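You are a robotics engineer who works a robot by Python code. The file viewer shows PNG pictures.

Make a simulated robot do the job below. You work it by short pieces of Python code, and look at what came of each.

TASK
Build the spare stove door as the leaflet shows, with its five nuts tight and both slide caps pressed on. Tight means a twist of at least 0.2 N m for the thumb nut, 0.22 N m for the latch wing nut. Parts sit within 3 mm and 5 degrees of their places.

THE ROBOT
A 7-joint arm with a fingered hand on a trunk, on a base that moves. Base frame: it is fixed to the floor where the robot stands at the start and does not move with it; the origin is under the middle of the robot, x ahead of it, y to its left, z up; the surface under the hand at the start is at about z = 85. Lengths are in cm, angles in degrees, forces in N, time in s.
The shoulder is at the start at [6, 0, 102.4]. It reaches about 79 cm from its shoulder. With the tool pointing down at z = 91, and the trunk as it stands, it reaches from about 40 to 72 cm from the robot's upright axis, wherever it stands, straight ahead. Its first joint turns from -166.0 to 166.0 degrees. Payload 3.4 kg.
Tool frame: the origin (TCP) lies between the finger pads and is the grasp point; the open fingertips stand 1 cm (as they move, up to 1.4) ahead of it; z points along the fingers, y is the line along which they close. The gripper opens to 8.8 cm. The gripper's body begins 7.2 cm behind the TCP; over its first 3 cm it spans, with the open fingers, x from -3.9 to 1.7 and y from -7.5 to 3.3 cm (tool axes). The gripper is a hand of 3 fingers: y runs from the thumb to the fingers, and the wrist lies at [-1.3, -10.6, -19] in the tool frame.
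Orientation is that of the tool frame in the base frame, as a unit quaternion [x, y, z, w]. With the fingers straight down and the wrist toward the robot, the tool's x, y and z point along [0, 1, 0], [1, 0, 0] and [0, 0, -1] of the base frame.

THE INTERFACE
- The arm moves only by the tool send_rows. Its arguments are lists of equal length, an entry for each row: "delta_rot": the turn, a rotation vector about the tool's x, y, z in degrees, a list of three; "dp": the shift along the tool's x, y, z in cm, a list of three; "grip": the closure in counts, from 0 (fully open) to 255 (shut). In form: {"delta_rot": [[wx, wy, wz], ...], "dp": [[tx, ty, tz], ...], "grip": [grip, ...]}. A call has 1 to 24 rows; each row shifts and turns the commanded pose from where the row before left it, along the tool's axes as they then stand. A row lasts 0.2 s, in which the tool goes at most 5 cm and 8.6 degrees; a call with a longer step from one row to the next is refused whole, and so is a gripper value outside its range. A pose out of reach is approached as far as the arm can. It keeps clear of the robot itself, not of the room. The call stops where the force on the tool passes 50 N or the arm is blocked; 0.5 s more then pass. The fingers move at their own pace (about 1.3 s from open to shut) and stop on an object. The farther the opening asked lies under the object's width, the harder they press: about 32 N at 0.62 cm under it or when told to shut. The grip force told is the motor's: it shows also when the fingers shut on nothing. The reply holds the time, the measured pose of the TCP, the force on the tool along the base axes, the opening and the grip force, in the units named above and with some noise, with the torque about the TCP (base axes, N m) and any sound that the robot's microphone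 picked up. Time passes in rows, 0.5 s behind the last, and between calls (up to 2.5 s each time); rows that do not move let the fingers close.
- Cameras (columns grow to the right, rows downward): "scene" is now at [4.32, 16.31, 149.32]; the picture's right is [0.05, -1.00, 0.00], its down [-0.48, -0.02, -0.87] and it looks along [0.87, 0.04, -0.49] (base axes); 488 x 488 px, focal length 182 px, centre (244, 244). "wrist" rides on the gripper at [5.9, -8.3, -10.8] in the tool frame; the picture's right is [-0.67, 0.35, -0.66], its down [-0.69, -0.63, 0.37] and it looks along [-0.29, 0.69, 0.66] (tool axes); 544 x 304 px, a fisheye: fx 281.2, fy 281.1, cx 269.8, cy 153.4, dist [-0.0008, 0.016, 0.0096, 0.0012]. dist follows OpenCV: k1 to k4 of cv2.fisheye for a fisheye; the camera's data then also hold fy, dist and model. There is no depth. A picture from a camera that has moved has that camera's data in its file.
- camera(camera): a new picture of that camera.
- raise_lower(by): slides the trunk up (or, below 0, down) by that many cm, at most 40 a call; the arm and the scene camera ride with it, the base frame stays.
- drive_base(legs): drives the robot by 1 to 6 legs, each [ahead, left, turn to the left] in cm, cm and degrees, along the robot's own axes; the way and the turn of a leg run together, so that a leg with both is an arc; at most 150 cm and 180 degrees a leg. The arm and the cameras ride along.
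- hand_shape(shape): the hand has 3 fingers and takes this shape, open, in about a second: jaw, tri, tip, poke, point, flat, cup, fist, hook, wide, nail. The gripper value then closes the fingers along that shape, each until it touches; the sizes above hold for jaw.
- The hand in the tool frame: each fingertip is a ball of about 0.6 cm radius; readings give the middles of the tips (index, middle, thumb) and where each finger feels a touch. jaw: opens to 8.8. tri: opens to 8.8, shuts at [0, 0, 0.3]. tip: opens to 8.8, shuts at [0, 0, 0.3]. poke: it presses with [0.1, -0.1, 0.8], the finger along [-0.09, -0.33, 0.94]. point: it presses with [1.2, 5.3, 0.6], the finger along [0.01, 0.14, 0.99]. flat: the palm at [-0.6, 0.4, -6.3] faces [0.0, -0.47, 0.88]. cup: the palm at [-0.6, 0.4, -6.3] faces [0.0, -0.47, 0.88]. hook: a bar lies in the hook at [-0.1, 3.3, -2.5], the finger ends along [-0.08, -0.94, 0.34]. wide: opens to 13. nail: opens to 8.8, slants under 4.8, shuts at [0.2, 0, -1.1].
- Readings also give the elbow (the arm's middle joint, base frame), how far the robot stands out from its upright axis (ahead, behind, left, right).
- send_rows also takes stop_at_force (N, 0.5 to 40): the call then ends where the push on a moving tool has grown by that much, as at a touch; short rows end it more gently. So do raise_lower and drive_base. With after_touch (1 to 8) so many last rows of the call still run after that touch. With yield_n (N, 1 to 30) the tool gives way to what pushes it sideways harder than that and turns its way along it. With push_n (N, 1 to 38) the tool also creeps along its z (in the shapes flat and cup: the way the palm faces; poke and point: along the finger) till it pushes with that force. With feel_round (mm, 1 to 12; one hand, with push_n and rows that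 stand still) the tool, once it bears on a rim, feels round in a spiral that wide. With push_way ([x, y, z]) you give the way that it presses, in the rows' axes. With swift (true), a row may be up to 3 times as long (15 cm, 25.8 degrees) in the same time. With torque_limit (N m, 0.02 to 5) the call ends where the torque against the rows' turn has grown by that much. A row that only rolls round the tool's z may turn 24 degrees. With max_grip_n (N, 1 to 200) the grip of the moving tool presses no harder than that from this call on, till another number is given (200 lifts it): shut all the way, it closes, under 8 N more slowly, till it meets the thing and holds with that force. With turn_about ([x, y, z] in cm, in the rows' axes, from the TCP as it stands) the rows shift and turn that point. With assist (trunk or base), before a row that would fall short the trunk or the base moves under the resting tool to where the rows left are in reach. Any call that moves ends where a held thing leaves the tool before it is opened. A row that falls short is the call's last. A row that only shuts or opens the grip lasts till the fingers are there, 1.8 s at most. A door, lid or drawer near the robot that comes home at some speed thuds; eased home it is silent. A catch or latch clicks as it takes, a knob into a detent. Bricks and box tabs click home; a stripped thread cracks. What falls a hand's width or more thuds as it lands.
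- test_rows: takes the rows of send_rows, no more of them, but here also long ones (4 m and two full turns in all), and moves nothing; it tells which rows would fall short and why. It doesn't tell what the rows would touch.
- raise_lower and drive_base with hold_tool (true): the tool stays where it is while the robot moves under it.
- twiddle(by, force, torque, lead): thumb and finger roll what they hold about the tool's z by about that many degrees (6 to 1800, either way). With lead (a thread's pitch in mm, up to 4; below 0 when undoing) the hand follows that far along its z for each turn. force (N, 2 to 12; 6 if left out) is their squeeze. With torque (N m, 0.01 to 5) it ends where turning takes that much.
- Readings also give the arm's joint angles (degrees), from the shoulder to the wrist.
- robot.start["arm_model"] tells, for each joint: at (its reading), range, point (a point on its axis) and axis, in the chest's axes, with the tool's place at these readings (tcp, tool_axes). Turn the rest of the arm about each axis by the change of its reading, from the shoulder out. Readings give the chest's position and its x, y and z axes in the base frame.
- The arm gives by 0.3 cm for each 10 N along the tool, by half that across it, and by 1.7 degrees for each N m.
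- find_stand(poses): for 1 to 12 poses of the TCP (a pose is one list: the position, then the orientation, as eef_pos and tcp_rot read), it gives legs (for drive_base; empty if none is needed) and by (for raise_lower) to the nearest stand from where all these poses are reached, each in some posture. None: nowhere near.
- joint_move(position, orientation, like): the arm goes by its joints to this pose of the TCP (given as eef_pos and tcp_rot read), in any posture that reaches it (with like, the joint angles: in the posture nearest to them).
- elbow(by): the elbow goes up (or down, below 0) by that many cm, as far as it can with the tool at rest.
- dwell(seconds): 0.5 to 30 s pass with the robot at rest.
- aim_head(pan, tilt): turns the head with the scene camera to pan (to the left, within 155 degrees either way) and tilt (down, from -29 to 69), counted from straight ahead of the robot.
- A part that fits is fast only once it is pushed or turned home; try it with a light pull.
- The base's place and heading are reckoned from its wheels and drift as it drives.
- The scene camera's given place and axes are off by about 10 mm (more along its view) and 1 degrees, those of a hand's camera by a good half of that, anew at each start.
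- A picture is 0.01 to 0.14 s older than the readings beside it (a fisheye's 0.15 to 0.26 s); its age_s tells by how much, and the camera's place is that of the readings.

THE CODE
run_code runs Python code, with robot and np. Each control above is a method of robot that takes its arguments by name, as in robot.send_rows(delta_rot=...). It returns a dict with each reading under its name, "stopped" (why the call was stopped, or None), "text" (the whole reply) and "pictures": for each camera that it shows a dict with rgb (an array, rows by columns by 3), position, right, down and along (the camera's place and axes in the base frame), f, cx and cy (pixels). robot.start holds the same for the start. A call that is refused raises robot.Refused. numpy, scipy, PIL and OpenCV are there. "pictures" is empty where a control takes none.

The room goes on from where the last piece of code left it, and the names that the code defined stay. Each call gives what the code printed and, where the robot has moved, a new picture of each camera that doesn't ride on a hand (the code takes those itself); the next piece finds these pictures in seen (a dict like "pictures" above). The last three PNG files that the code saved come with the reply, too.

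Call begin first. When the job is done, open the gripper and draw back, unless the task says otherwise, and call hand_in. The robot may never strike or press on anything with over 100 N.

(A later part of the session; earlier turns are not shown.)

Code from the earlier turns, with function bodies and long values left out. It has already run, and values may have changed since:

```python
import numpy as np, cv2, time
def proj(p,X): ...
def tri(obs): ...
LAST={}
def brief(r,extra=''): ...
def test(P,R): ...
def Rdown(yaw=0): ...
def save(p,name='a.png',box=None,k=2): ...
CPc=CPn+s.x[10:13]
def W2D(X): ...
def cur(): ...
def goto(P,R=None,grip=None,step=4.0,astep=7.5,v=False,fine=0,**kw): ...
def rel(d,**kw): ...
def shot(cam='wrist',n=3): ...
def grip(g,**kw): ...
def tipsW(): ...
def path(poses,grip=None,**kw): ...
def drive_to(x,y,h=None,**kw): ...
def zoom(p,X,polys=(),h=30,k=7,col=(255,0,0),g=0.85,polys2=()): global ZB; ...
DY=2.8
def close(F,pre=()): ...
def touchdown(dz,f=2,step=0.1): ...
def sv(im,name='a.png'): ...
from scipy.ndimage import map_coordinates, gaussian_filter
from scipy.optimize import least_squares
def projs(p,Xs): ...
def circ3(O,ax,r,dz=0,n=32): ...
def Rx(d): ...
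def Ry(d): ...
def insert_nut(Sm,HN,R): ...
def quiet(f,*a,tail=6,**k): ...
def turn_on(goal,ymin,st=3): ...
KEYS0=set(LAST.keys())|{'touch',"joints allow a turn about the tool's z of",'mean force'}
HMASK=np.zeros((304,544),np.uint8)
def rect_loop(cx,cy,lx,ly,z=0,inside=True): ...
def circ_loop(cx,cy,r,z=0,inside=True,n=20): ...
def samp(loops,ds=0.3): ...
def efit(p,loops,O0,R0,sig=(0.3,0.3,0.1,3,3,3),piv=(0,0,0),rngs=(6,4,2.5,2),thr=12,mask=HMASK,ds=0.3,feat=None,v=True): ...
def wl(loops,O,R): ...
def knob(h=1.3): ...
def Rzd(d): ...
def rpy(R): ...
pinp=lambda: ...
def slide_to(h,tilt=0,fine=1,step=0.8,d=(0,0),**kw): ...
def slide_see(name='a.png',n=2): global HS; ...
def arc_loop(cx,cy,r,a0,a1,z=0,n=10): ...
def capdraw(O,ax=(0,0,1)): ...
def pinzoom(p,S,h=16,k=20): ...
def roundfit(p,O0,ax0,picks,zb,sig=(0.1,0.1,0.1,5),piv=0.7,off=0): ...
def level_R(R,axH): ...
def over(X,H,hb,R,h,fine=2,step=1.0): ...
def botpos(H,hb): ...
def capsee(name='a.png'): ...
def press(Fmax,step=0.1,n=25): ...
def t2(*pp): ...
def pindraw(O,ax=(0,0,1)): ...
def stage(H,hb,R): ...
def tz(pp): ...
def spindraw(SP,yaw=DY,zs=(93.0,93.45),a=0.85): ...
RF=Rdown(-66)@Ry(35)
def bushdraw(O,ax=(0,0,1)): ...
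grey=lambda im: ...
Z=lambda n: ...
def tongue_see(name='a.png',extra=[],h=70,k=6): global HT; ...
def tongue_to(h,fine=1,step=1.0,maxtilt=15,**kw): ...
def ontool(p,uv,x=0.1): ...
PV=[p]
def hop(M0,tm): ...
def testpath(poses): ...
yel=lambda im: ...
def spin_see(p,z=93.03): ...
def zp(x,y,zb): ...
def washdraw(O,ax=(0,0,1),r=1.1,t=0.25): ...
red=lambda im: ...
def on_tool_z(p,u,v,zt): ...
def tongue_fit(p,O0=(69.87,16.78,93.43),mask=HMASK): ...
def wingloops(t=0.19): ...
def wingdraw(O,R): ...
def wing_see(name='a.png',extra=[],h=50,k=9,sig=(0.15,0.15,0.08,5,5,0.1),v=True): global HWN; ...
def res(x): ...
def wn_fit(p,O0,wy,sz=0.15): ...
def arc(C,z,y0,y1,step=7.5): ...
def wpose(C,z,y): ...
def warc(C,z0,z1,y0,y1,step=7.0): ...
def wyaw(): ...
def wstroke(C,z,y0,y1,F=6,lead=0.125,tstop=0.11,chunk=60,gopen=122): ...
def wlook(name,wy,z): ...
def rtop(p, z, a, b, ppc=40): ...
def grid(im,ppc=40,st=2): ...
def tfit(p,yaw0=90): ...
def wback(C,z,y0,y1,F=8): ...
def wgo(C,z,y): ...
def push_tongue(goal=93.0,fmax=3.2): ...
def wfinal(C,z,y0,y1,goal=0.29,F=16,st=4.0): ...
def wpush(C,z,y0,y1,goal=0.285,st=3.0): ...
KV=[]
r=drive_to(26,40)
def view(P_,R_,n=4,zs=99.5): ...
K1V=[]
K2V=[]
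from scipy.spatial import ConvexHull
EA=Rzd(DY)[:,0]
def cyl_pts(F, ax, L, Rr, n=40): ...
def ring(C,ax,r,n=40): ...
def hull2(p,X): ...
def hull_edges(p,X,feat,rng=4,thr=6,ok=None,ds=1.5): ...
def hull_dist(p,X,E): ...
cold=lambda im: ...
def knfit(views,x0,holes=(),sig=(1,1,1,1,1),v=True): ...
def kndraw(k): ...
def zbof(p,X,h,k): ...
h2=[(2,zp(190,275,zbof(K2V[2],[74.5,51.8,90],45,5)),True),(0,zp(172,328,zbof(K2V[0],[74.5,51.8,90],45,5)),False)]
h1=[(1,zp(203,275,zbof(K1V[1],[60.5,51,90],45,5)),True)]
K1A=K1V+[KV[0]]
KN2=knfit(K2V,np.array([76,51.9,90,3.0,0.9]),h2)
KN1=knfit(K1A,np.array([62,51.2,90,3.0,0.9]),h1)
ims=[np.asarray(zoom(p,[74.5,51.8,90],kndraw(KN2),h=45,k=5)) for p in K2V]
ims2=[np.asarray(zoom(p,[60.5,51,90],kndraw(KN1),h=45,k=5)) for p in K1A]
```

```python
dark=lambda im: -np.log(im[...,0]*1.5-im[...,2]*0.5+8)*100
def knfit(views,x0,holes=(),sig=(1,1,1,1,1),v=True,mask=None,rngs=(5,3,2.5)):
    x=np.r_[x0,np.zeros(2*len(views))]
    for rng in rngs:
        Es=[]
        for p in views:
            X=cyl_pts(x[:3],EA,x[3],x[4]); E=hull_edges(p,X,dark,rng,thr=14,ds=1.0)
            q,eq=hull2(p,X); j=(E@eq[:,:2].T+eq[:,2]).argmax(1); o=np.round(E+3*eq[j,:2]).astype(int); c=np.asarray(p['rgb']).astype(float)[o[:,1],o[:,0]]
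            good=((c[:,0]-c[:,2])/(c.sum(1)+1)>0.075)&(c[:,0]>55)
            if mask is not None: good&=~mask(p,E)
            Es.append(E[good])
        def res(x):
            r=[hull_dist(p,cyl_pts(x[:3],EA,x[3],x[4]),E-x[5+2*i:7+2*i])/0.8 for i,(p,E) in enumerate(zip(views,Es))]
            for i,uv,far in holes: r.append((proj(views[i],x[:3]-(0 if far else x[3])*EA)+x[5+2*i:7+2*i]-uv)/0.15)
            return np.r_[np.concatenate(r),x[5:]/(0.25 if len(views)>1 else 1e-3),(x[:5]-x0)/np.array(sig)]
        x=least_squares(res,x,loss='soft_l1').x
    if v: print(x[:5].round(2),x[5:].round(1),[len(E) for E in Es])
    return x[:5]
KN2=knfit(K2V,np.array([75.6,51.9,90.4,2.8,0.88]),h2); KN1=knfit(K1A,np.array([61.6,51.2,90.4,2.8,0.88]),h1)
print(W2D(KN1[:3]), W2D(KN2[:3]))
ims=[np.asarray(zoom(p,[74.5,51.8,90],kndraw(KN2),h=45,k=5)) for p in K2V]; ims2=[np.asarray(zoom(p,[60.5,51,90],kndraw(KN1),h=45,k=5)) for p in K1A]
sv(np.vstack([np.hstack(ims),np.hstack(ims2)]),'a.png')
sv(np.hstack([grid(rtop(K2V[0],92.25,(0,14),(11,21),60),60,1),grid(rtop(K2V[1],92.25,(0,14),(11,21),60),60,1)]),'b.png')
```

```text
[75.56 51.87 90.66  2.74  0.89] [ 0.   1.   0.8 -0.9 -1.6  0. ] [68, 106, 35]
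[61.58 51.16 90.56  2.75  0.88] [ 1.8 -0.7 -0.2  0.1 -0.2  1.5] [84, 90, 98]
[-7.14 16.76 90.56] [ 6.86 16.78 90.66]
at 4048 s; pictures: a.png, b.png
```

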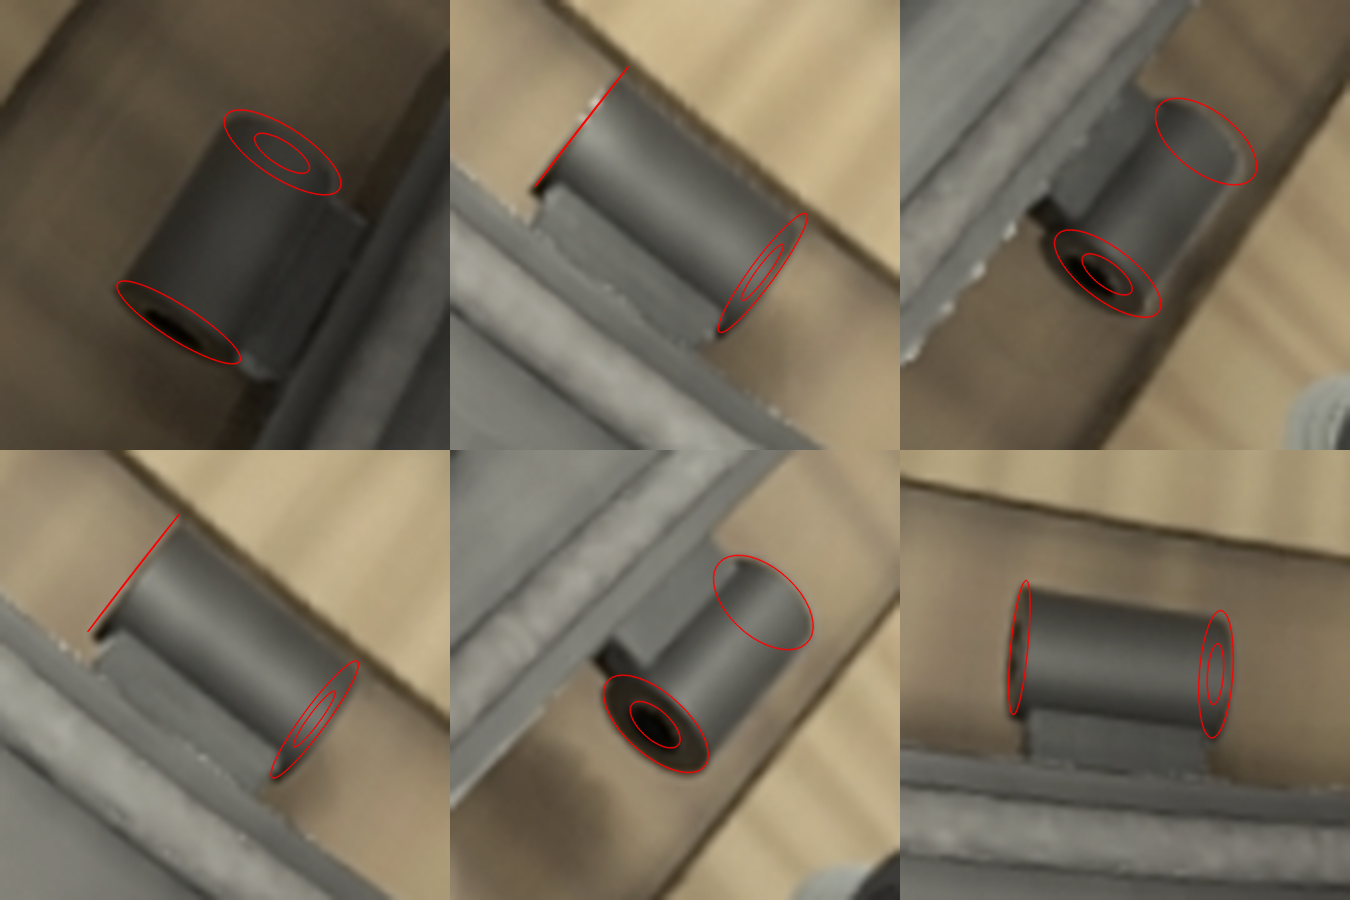

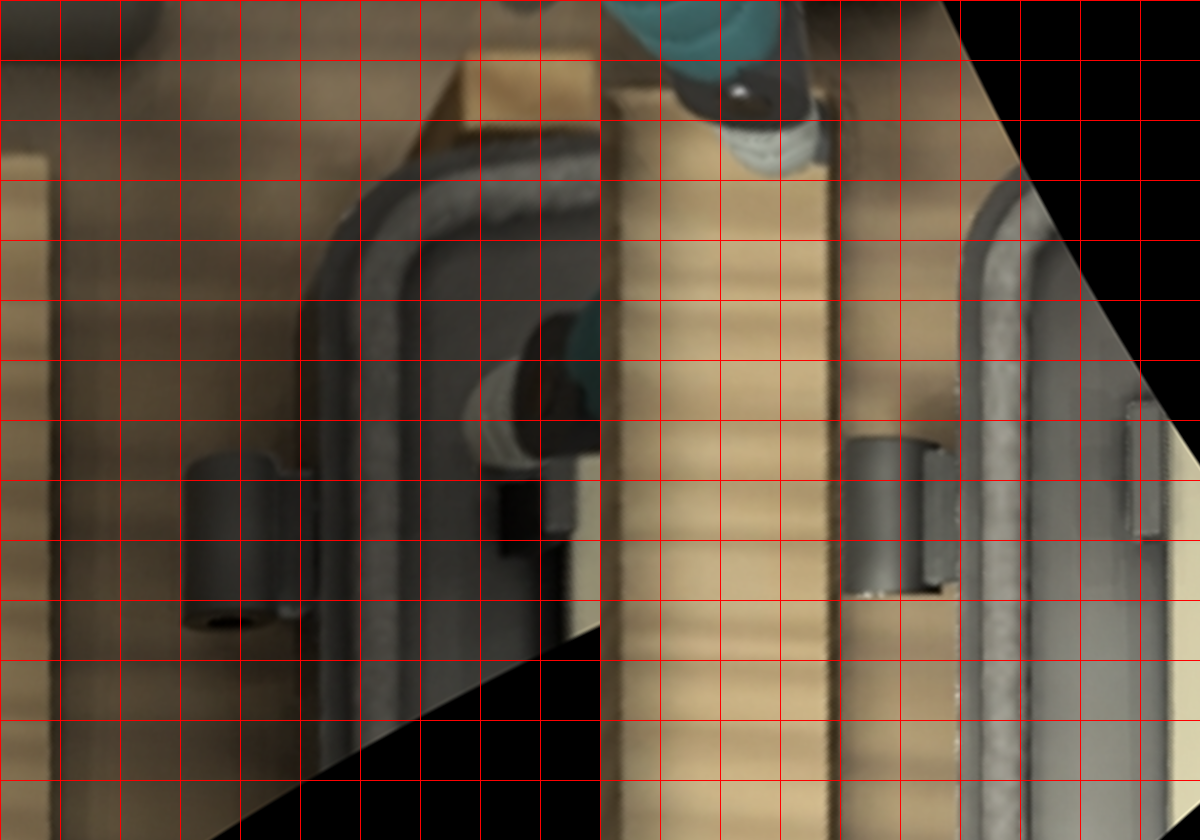

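```python
goto([70,50,101],Rdown(140),step=3); goto([70,40,103],Rdown(70),step=3); goto([72,28,103],Rdown(10),step=3)
r=drive_to(26,13); r=goto([78,-2,100],Rdown(-30),step=3); r=drive_to(29.7,13.0); brief(r)
print(rpy(RF), LAST['joint angles'])
PNV=[]
for P_,R_ in [([96,-5,94],Rdown(-30)@Ry(20)),([101,-7.5,93.5],Rdown(-60)@Ry(45))]:
    t=test(P_,R_); print(t[:80],P_+R_@CPc)
    if 'every row' in t:
        r=goto(P_,R_,step=2.5,fine=2); brief(r); p=shot('wrist',4); PNV.append(p)
for i,p in enumerate(PNV): save(p,'ab'[i]+'.png')
```

```text
base [26.71, 13.0, 2.8] None
base [29.47, 12.87, 2.9] None
 eef_pos=[81.04, -1.92, 99.87] tcp_rot=[0.866, 0.499, 0.002, -0.001] ft_force=[-0.3, 0.0, 0.7] torque=[0.03, 0.0, 0.04] finger_gap=4.39 finger_force=0.0   
[180. -35.  24.] [2.3, 13.7, -20.0, 108.1, -7.2, 22.8, 18.5]
every row is in reach
fingertips at the last pose, as now bent (base frame): [[9 [ 89.311   0.926 106.627]
 eef_pos=[96.03, -5.06, 93.96] tcp_rot=[0.853, 0.493, 0.151, -0.087] ft_force=[0.6, 0.5, 0.3] torque=[0.02, -0.01, -0.04] finger_gap=4.39 finger_force=0.0   joints allow a turn about the tool's z of: [50.0, -50.0]
every row is in reach
fingertips at the last pose, as now bent (base frame): [[1 [ 93.404  -1.776 105.7  ]
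 eef_pos=[101.04, -7.52, 93.59] tcp_rot=[0.894, 0.238, 0.368, -0.098] ft_force=[0.5, -0.6, 0.1] torque=[-0.01, -0.01, -0.03] finger_gap=4.39 finger_force=0.1   joints allow a turn about the tool's z of: [40.0, -80.0]
at 4068 s; pictures: scene, a.png, b.png
```

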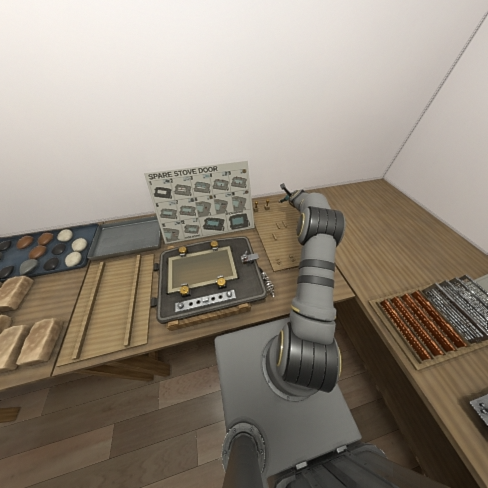

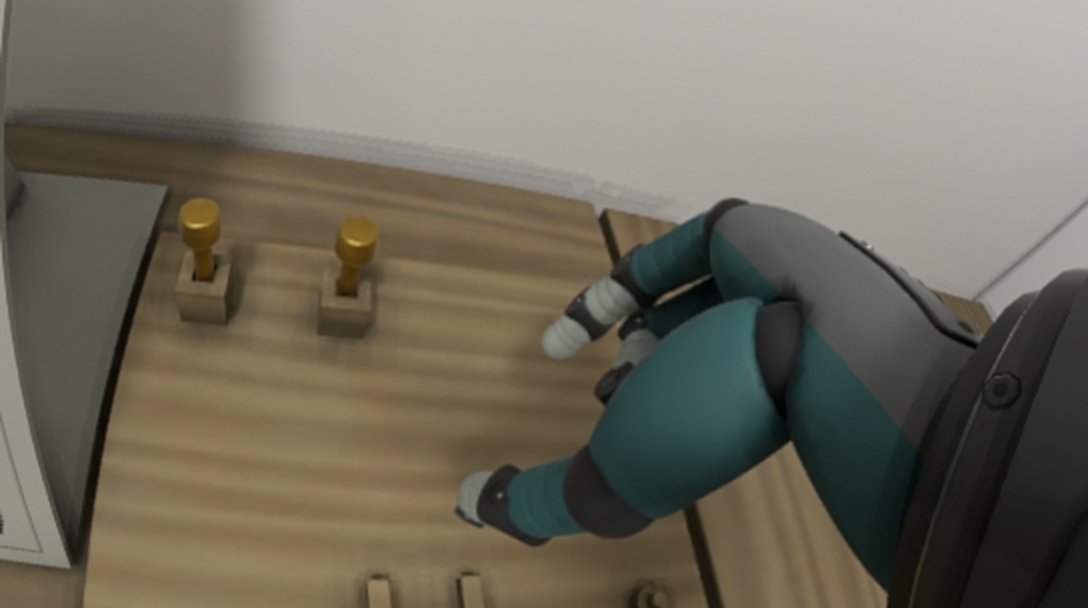

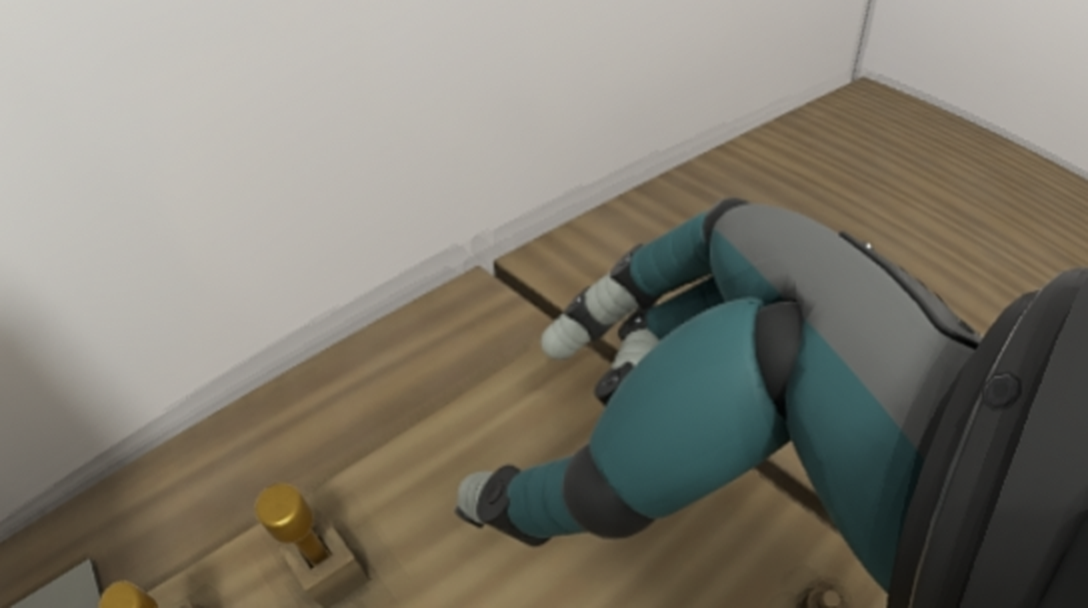

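```python
gold=lambda im: (im[...,0]+im[...,1]-2*im[...,2])/(im.sum(-1)+20)*200
UP=np.array([0,0,1.])
def headfit(views,x0,ax=UP,sig=(1,1,1,0.3,0.2),rngs=(8,5,3,2.5),v=True):
    x=np.r_[x0,np.zeros(2*len(views))]
    for rng in rngs:
        Es=[hull_edges(p,cyl_pts(x[:3],ax,x[3],x[4]),gold,rng,thr=18,ds=1.0) for p in views]
        def res(x):
            r=[hull_dist(p,cyl_pts(x[:3],ax,x[3],x[4]),E-x[5+2*i:7+2*i])/0.8 for i,(p,E) in enumerate(zip(views,Es))]
            return np.r_[np.concatenate(r),x[5:]/(0.3 if len(views)>1 else 1e-3),(x[:5]-x0)/np.array(sig)]
        x=least_squares(res,x,loss='soft_l1').x
    if v: print(x[:5].round(2),x[5:].round(1),[len(E) for E in Es])
    return x[:5]
VV=PNV+PV[:2]
t2=tri([(PNV[0],357/2,232/2),(PNV[1],279/2,503/2),(PV[0],605/2,141/2),(PV[1],692/2,96/2)]); print(t2)
t1=tri([(PNV[0],199/2,214/2),(PV[0],518/2,54/2)]); print(t1)
H2_=headfit(VV,np.r_[t2[0],1.2,0.7]); H1_=headfit([PNV[0],PV[0]],np.r_[t1[0],H2_[3],H2_[4]],sig=(1,1,1,0.02,0.02))
cl=lambda a: np.vstack([a,a[:1]])
def pindraw(T,ax,lh=1.2,rh=0.7,rs=0.33,L=4.2):
    # T: centre of head top, ax: from tip to head
    return [cl(ring(T,ax,rh)),cl(ring(T-ax*lh,ax,rh)),cl(ring(T-ax*(lh+L),ax,rs)),cl(ring(T-ax*(lh+L/2),ax,rs)),cl(ring(T-ax*lh,ax,rs))]
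ims=[np.asarray(zoom(p,H2_[:3]-[0,0,2.5],pindraw(H2_[:3],UP,H2_[3],H2_[4],L=H2_[2]-H2_[3]-86.0),h=40,k=7)) for p in VV]
sv(np.vstack([np.hstack(ims[:2]),np.hstack(ims[2:])]),'a.png')
```

```text
(array([103.833,  -0.095,  91.576]), [[1.1, -1.8], [0.1, 1.7], [-0.3, 0.6], [-0.3, -0.4]])
(array([103.346,   5.864,  91.57 ]), [[-0.2, -0.2], [0.1, 0.2]])
[103.92  -0.08  91.57   1.01   0.72] [-0.5  1.7 -0.2 -0.2  0.1 -0.1  0.1  0.7] [70, 83, 48, 57]
[103.3    5.86  91.68   1.01   0.7 ] [ 0.2  0.2 -0.  -1.2] [71, 49]
at 4068 s; pictures: a.png
```

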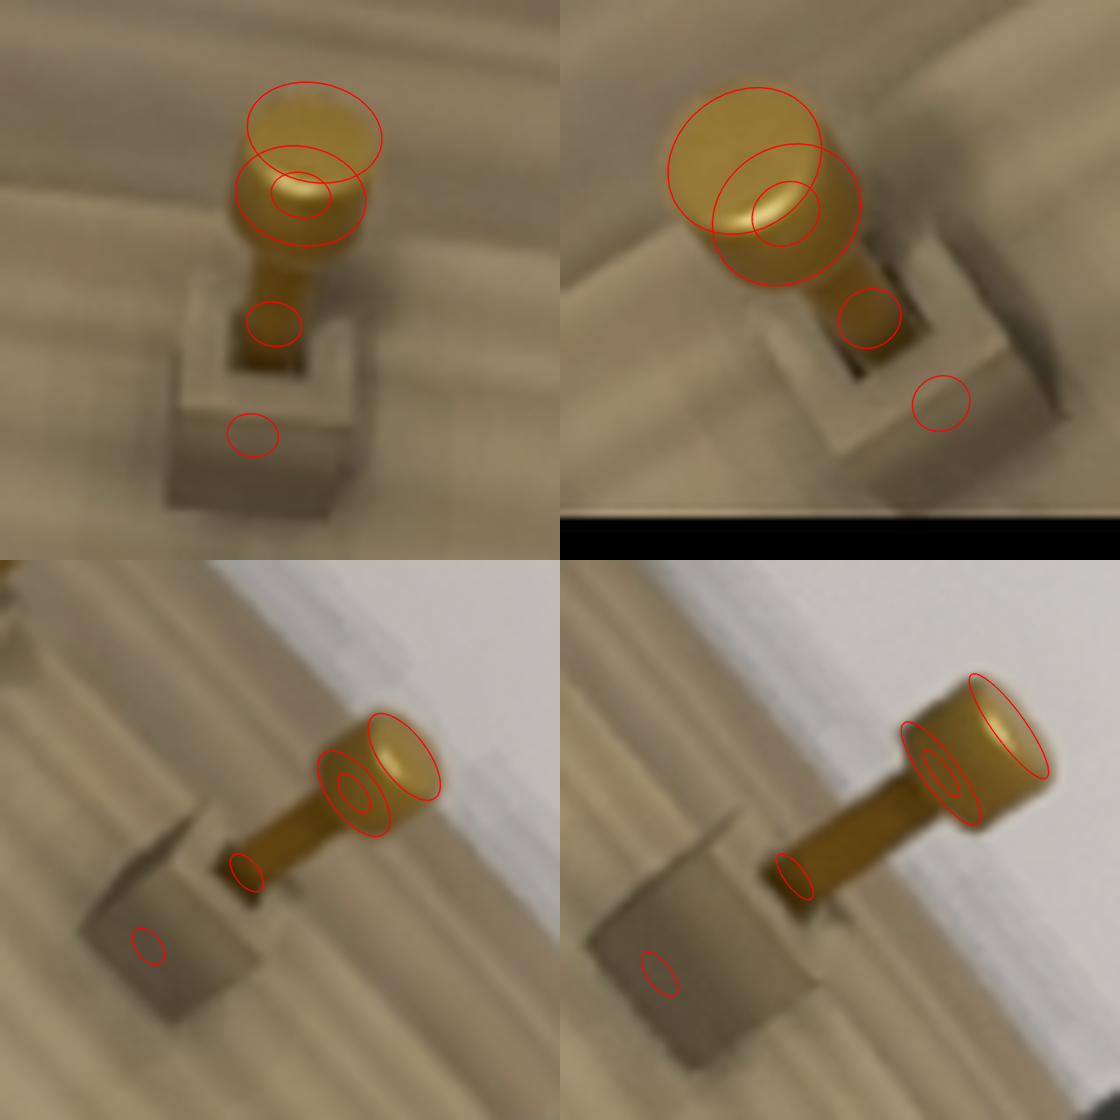

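```python
RPk=Rdown(-40)@Ry(45)@Rx(-2); TP=np.array([0.01,0.0,0.33])
grip(168); print(LAST['fingertips'],LAST['finger_gap'])
hc2=H2_[:3]-[0,0,0.5]
pre=hc2+[0,0,2.2]-RPk@TP
print(test(hc2-RPk@TP,RPk)[:100])
goto([101.5,-5,94.5],RPk,step=2); r=goto(pre,RPk,step=1.5,fine=2); brief(r)
p=shot('wrist',4); h=headfit([p],np.r_[H2_[:3],1.0,0.71],sig=(0.3,0.3,0.04,0.01,0.01),rngs=(5,3,2))
sv(zoom(p,h[:3]-[0,0,1],pindraw(h[:3],UP,1.0,0.71,0.35,4.55),h=60,k=8),'a.png'); save(p,'b.png')
```

```text
[[0.0, 2.04, 0.39], [-0.62, -0.38, -3.89], [-0.05, -2.1, 0.36]] 2.63
every row is in reach
fingertips at the last pose, as now bent (base frame): [[105.4, -1.4, 91.1], [
 eef_pos=[103.76, -0.24, 93.48] tcp_rot=[0.841, 0.38, 0.356, -0.148] ft_force=[-0.2, 0.2, 0.1] torque=[-0.02, -0.04, 0.0] finger_gap=2.79 finger_force=0.1   joints allow a turn about the tool's z of: [40.0, -50.0]
[103.82  -0.03  91.57   1.     0.71] [-0.  0.] [30]
at 4074 s; pictures: scene, a.png, b.png
```

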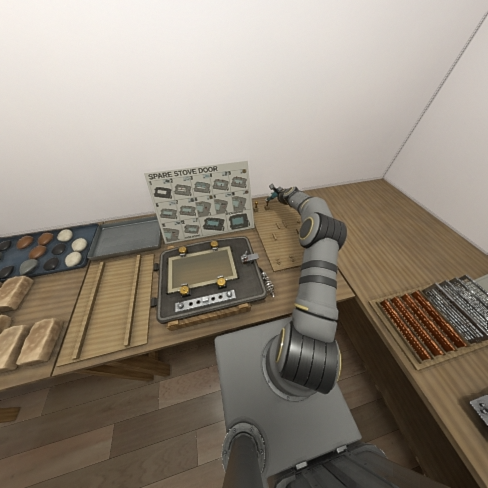

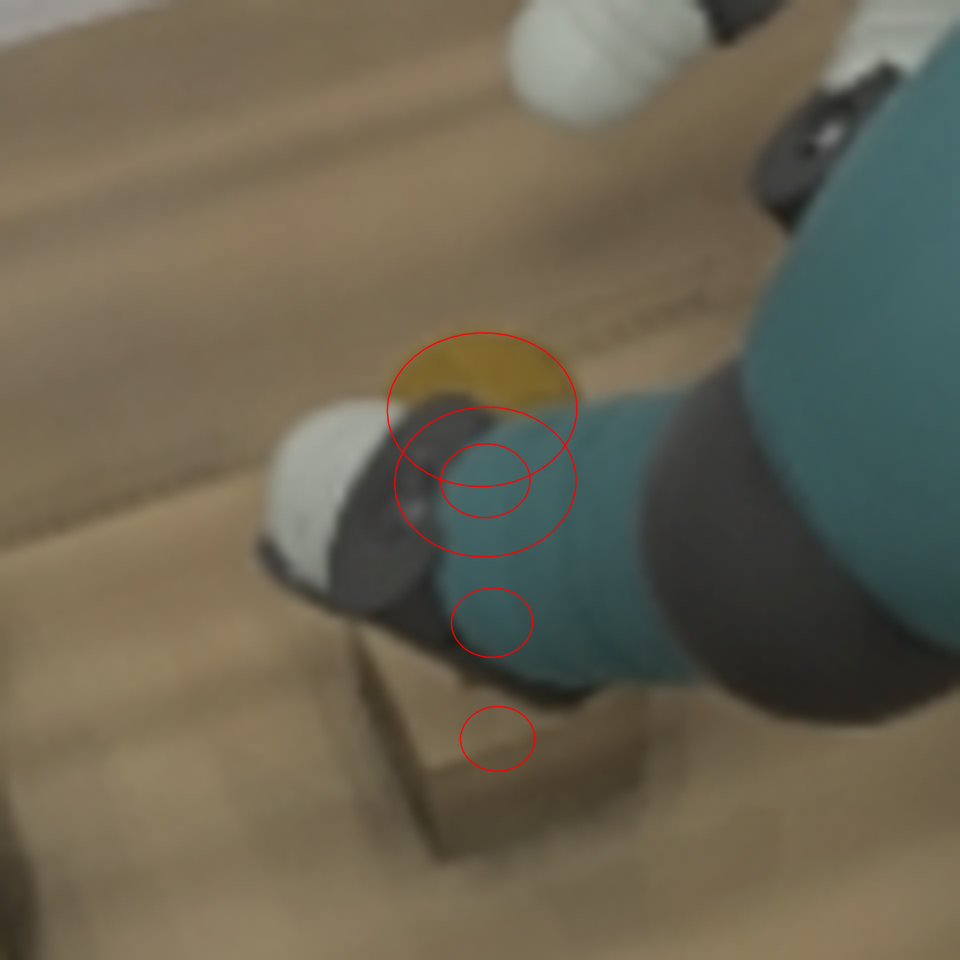

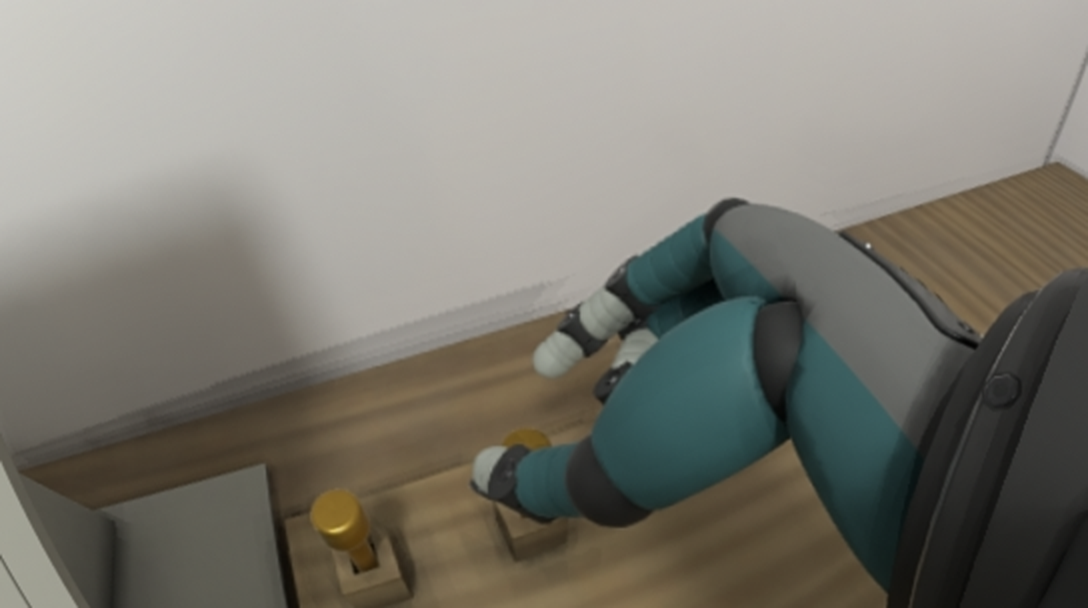

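```python
PNV.append(p)
hc2=np.array([103.84,-0.04,91.07])
r=goto(hc2-RPk@TP,RPk,step=0.7,fine=2); brief(r)
p=shot('wrist',3); h=headfit([p],np.r_[hc2+[0,0,.5],1.0,0.71],sig=(0.3,0.3,0.04,0.01,0.01),rngs=(4,3,2)); print(tipsW())
sv(zoom(p,h[:3]-[0,0,1],pindraw(h[:3],UP,1.0,0.71,0.35,4.55),h=60,k=8),'a.png')
d=h[:2]-hc2[:2]
if np.linalg.norm(d)<0.25:
    if np.linalg.norm(d)>0.05: rel([d[0]*0.8,d[1]*0.8,0])
    close(4); r=rel([0,0,1.2],step=0.3); brief(r); r=rel([0,0,1.8],step=0.5); brief(r)
    p=shot('wrist',3); P,R=cur(); sv(zoom(p,P+R@TP-[0,0,1],pindraw(P+R@TP+[0,0,.5],UP,1.0,0.71,0.35,4.55),h=60,k=8),'b.png')
```

```text
eef_pos=[103.7, -0.16, 91.16] tcp_rot=[0.841, 0.385, 0.352, -0.146] ft_force=[-0.1, 0.6, -0.3] torque=[0.0, 0.01, 0.02] finger_gap=2.79 finger_force=0.2   joints allow a turn about the tool's z of: [40.0, -50.0]
[103.94  -0.06  91.59   1.01   0.73] [-0. -0.] [92]
[[105.4   -1.35  91.05]
 [101.25  -2.31  93.58]
 [102.18   1.37  91.03]]
 eef_pos=[103.71, -0.16, 91.18] tcp_rot=[0.84, 0.386, 0.353, -0.146] ft_force=[0.1, -0.2, -0.4] torque=[-0.01, 0.02, 0.0] finger_gap=0.83 finger_force=4.4   mean force: [-0.07, -0.08, -0.01] | touch: [[0.0, 0.72, 0.39], -, [0.07, -0.89, 0.3]]
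 eef_pos=[103.73, -0.14, 92.46] tcp_rot=[0.841, 0.385, 0.352, -0.147] ft_force=[0.1, -1.2, -0.9] torque=[-0.02, -0.02, 0.03] finger_gap=0.83 finger_force=3.9   touch: [[-0.01, 0.64, 0.46], -, [-0.02, -0.88, 0.26]] | joints allow a turn about the tool's z of: [40.0, -50.0]
 eef_pos=[103.82, -0.24, 94.23] tcp_rot=[0.84, 0.386, 0.352, -0.146] ft_force=[0.0, 0.2, -0.5] torque=[0.0, -0.03, 0.0] finger_gap=0.83 finger_force=3.6   touch: [[0.03, 0.76, 0.34], -, [0.0, -0.87, 0.33]] | joints allow a turn about the tool's z of: [40.0, -50.0]
at 4083 s; pictures: scene, a.png, b.png
```

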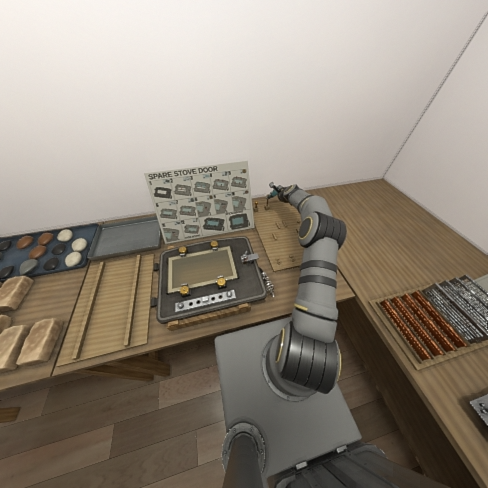

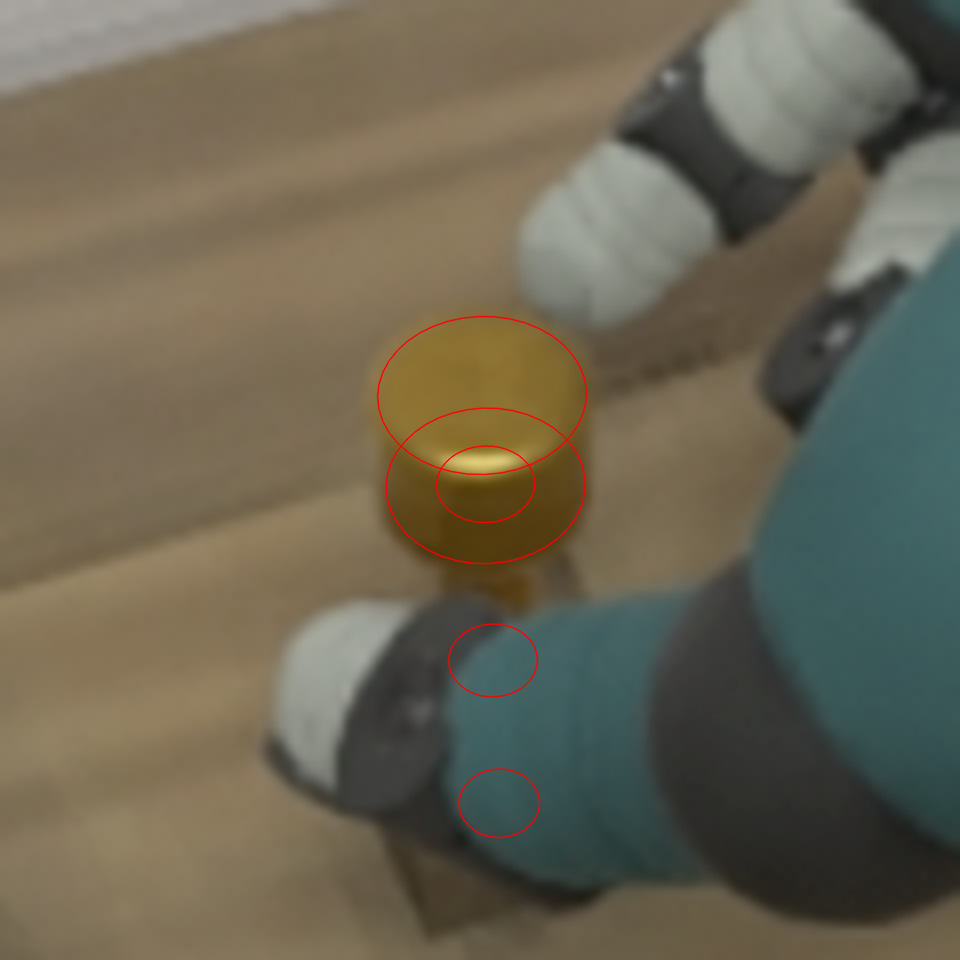

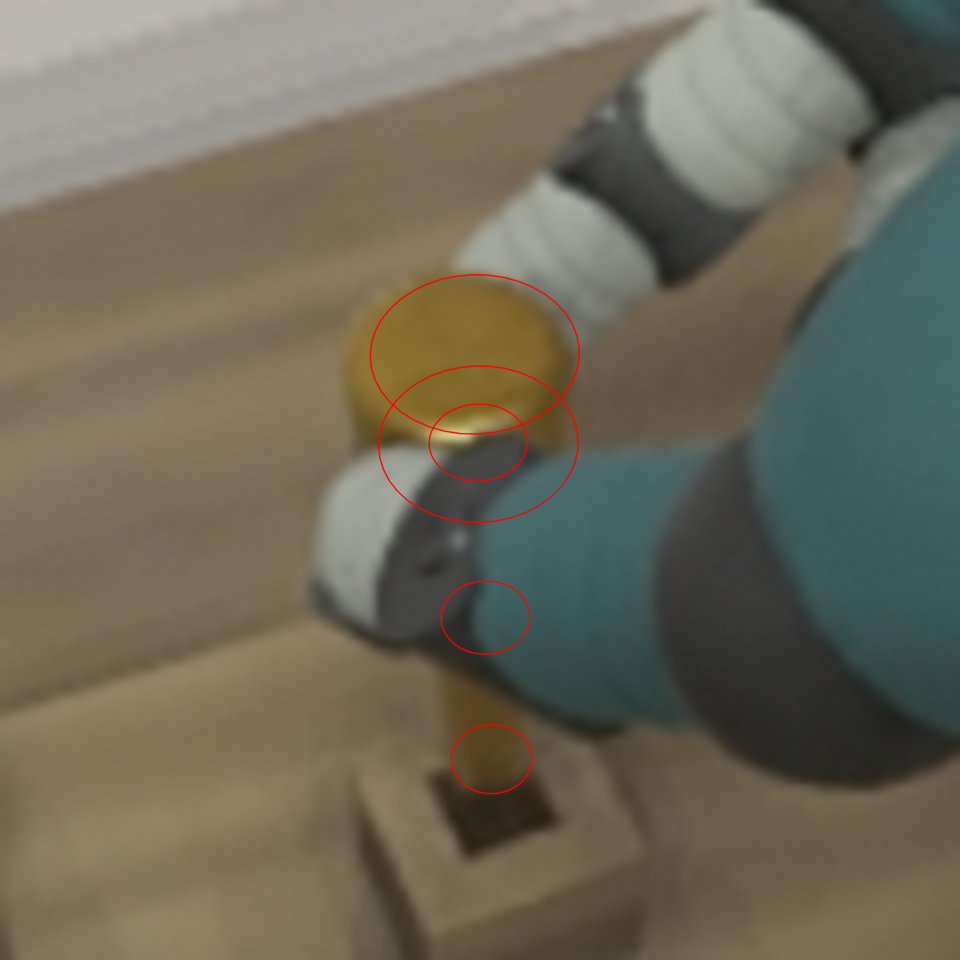

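```python
RLy=Rdown(2)@Ry(45)@Rx(-2); HPc=np.array([0.02,-0.07,0.36])
def hpose(X,R): return (np.array(X,float)-R@HPc,R)
r=path([hpose([99,-2,94.3],Rdown(-35)@Ry(45)@Rx(-2)),hpose([92,-1,94],Rdown(-20)@Ry(45)@Rx(-2)),hpose([86,1.5,93.5],Rdown(-5)@Ry(45)@Rx(-2))]); brief(r)
r=goto(*hpose([83.8,3.0,92.7],RLy),step=1.0,fine=1); brief(r)
p=shot('wrist',3); P,R=cur()
RAIL=[rect_loop(0,0,4.0,0.76,0)]
Or,Rr=efit(p,RAIL,[83.85,1.92,86.78],Rzd(2.5),sig=(0.3,0.3,0.02,0.1,0.1,2),feat=grey,ds=0.12,mask=HMASK,rngs=(4,3,2),thr=6); print(Or.round(2),rpy(Rr))
sv(zoom(p,P+R@HPc-[0,0,3.5],pindraw(P+R@HPc+[0,0,.5],UP,1.0,0.78,0.35,4.55)+wl(RAIL,Or,Rr),h=70,k=7),'a.png'); save(p,'b.png')
```

```text
eef_pos=[86.11, 1.23, 93.78] tcp_rot=[0.687, 0.618, 0.293, -0.245] ft_force=[1.2, -0.3, -0.5] torque=[0.03, -0.03, 0.03] finger_gap=0.82 finger_force=3.4   touch: [[-0.03, 0.71, 0.4], -, [-0.04, -0.91, 0.32]] | joints allow a turn about the tool's z of: [120.0, -70.0]
 eef_pos=[83.91, 2.68, 93.02] tcp_rot=[0.646, 0.659, 0.28, -0.264] ft_force=[0.0, 0.8, -0.1] torque=[0.03, -0.01, -0.01] finger_gap=0.82 finger_force=4.3   touch: [[0.03, 0.63, 0.47], -, [0.0, -0.86, 0.38]] | joints allow a turn about the tool's z of: [130.0, -70.0]
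efit d [-0.07 -0.07 -0.   -0.   -0.    0.59] n 26 of 78 med -0.14 mad 0.14
[83.78  1.85 86.78] [-0.   -0.    3.09]
at 4087 s; pictures: scene, a.png, b.png
```

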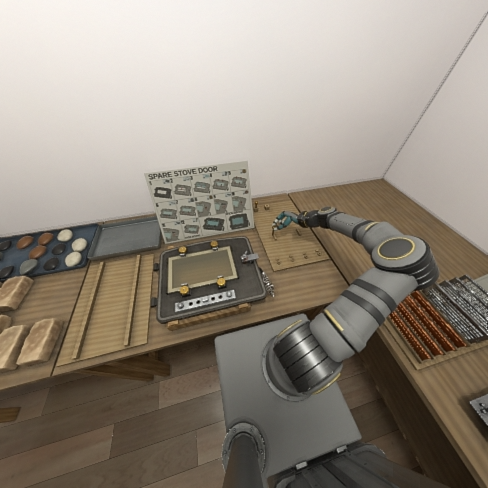

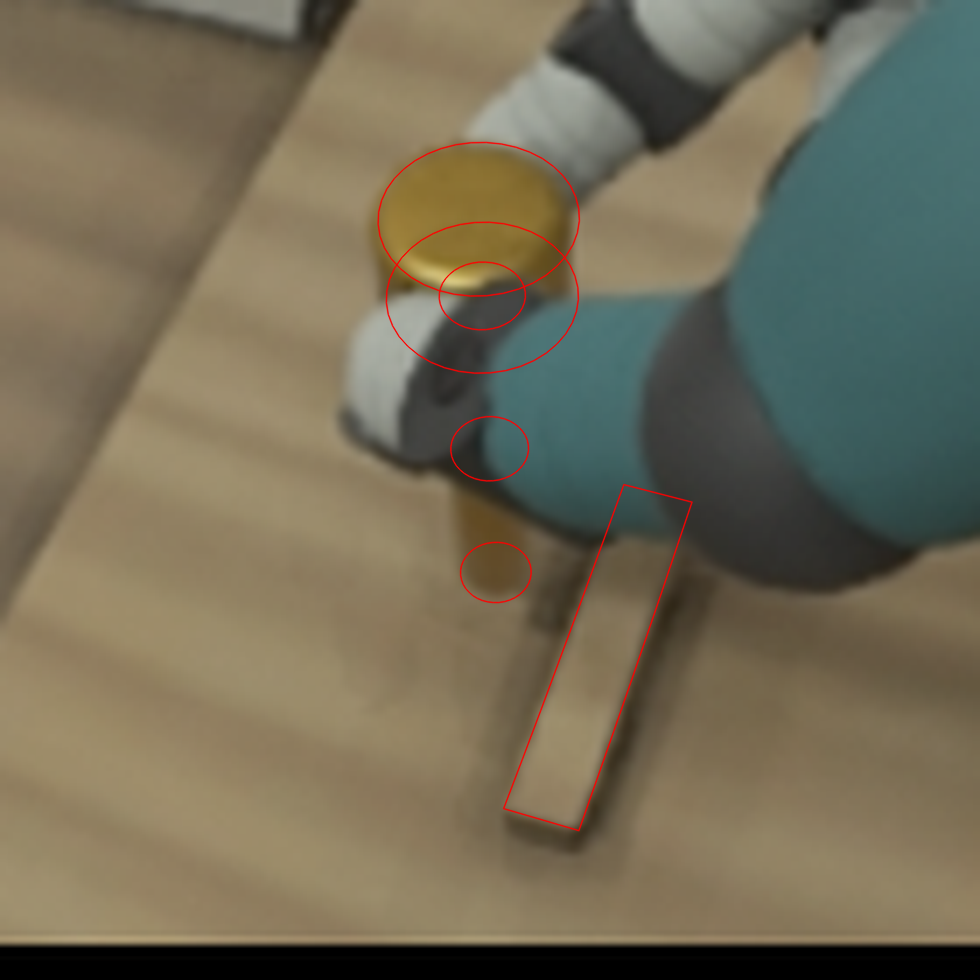

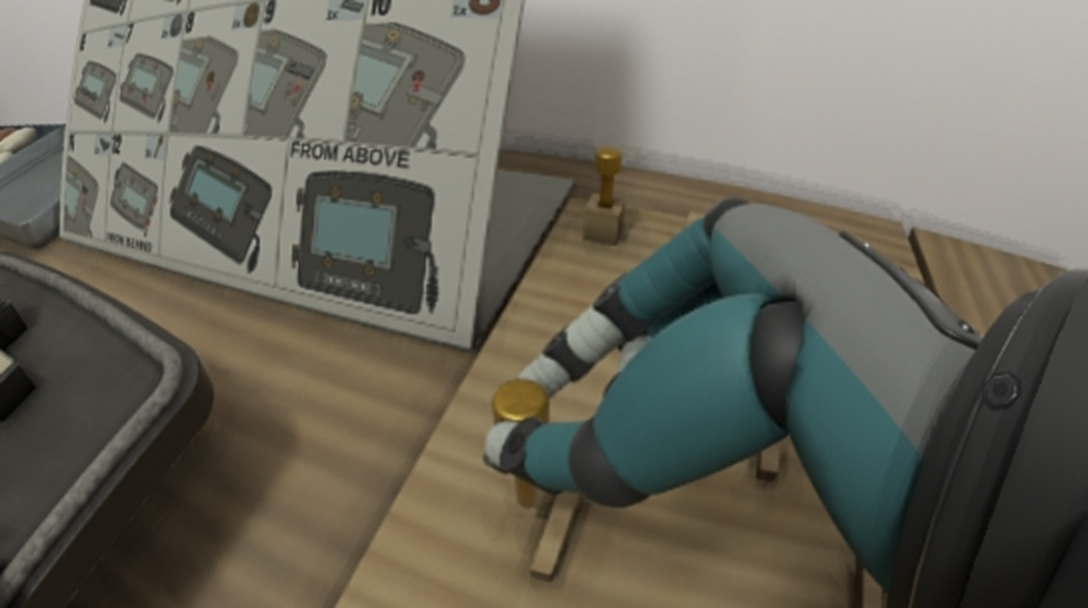

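```python
print(LAST['elbow'],LAST['joint angles'])
def arcpt(th,d=4.4,F=(2.23,86.78),x=83.8):
    t=np.radians(th); n=np.array([np.cos(t),np.sin(t)]); u=np.array([-np.sin(t),np.cos(t)]); h=np.array(F)+0.35*n+d*u
    return [x+(h[0]-F[0])*-0.04,h[0],h[1]]
def Rlay(th): return Rdown(2)@Ry(45-th/9)@Rx(-2)
r=goto(*hpose([83.8,2.9,91.25],RLy),step=0.5); brief(r)
r=path([hpose(arcpt(t),Rlay(t)) for t in range(0,46,5)]); brief(r)
def showpin(th,name):
    p=shot('wrist',2); P,R=cur(); t=np.radians(th); u=np.array([0.04*np.sin(t),-np.sin(t),np.cos(t)])
    sv(zoom(p,P+R@HPc-2*u,pindraw(P+R@HPc+u*.5,u,1.0,0.78,0.35,4.55),h=70,k=7),name)
showpin(45,'a.png'); print(LAST['elbow'])
```

```text
[45.13, -8.06, 118.9] [74.9, 59.9, 54.7, 89.5, 18.7, 38.4, -39.6]
 eef_pos=[83.77, 2.58, 91.49] tcp_rot=[0.646, 0.661, 0.274, -0.266] ft_force=[0.4, 0.1, -0.5] torque=[0.0, 0.03, 0.02] finger_gap=0.82 finger_force=4.1   touch: [[-0.02, 0.65, 0.41], -, [0.02, -0.9, 0.29]] | joints allow a turn about the tool's z of: [130.0, -70.0]
 eef_pos=[84.04, -0.82, 90.27] tcp_rot=[0.654, 0.674, 0.249, -0.236] ft_force=[1.1, -0.2, 0.6] torque=[-0.02, 0.02, -0.02] finger_gap=0.79 finger_force=3.1   touch: [[0.2, 0.49, 0.41], -, [0.23, -0.88, 0.27]] | joints allow a turn about the tool's z of: [120.0, -60.0]
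[45.99, -7.88, 117.61]
at 4091 s; pictures: scene, a.png
```

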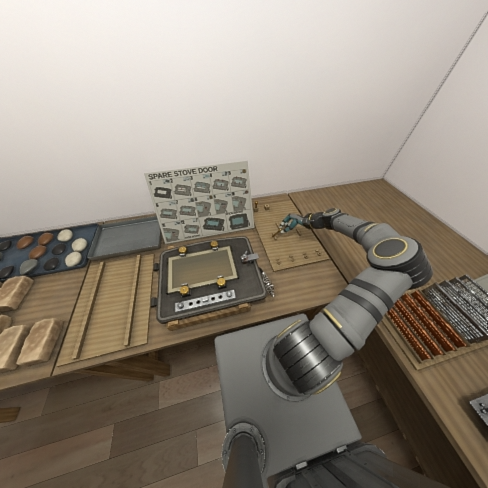

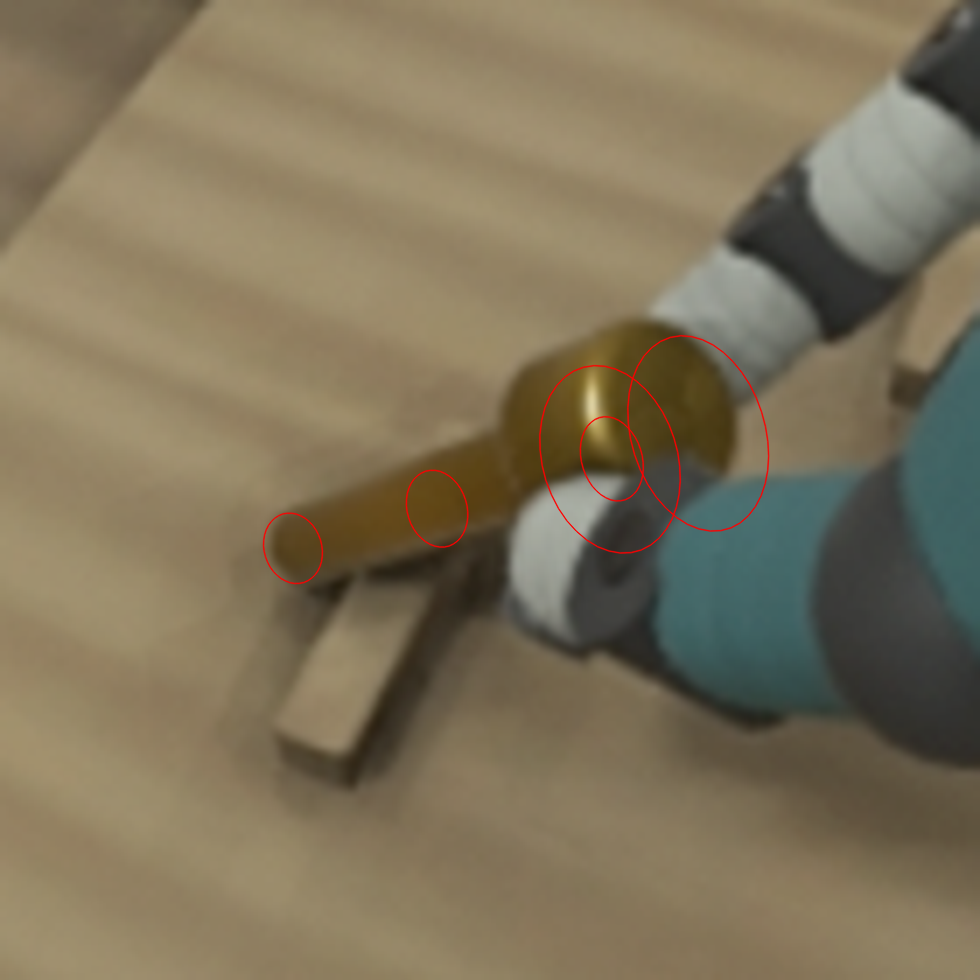

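```python
HPc=np.array([0.15,-0.1,0.36])
r=path([hpose(arcpt(t),Rlay(t)) for t in range(52,91,6)]); brief(r)
r=touchdown(0.7,f=1.5,step=0.08); print(tipsW(),LAST['touch'],LAST['finger_gap'])
showpin(95,'a.png')
```

```text
path eef_pos=[84.14, -1.91, 89.25] tcp_rot=[0.661, 0.676, 0.238, -0.222] ft_force=[-0.8, 0.4, 0.3] torque=[-0.04, 0.0, -0.01] finger_gap=0.0 finger_force=3.3 STOP: stopped in row 5: the held thing left the tool; the commanded pose is now the measured one joints allow a turn about the tool's z of: [120.0, -60.0] | stopped in row 5: the held thing left the tool; the commanded pose is now the measured one
 eef_pos=[84.14, -1.91, 89.25] tcp_rot=[0.661, 0.676, 0.238, -0.222] ft_force=[-0.8, 0.4, 0.3] torque=[-0.04, 0.0, -0.01] finger_gap=0.0 finger_force=3.3 STOP: stopped in row 5: the held thing left the tool; the commanded pose is now the measured one joints allow a turn about the tool's z of: [120.0, -60.0] | stopped in row 5: the held thing left the tool; the commanded pose is now the measured one
Traceback (most recent call last):
  File "code321", line 3, in <module>
    r=touchdown(0.7,f=1.5,step=0.08); print(tipsW(),LAST['touch'],LAST['finger_gap'])
                                                    ~~~~^^^^^^^^^
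KeyError: 'touch'
at 4094 s; pictures: scene
```

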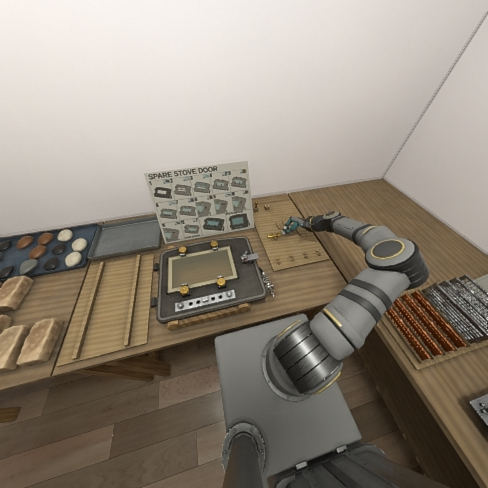

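```python
p0=shot('wrist',2); save(p0,'a.png'); print({k:LAST[k] for k in LAST if k not in KEYS0})
rel([0,0,3],step=1.0); grip(150)
r=goto([85,1.5,92],Rdown(2),step=1.5,fine=1); p=shot('wrist',3); save(p,'b.png')
```

```text
{}
at 4103 s; pictures: scene, a.png, b.png
```

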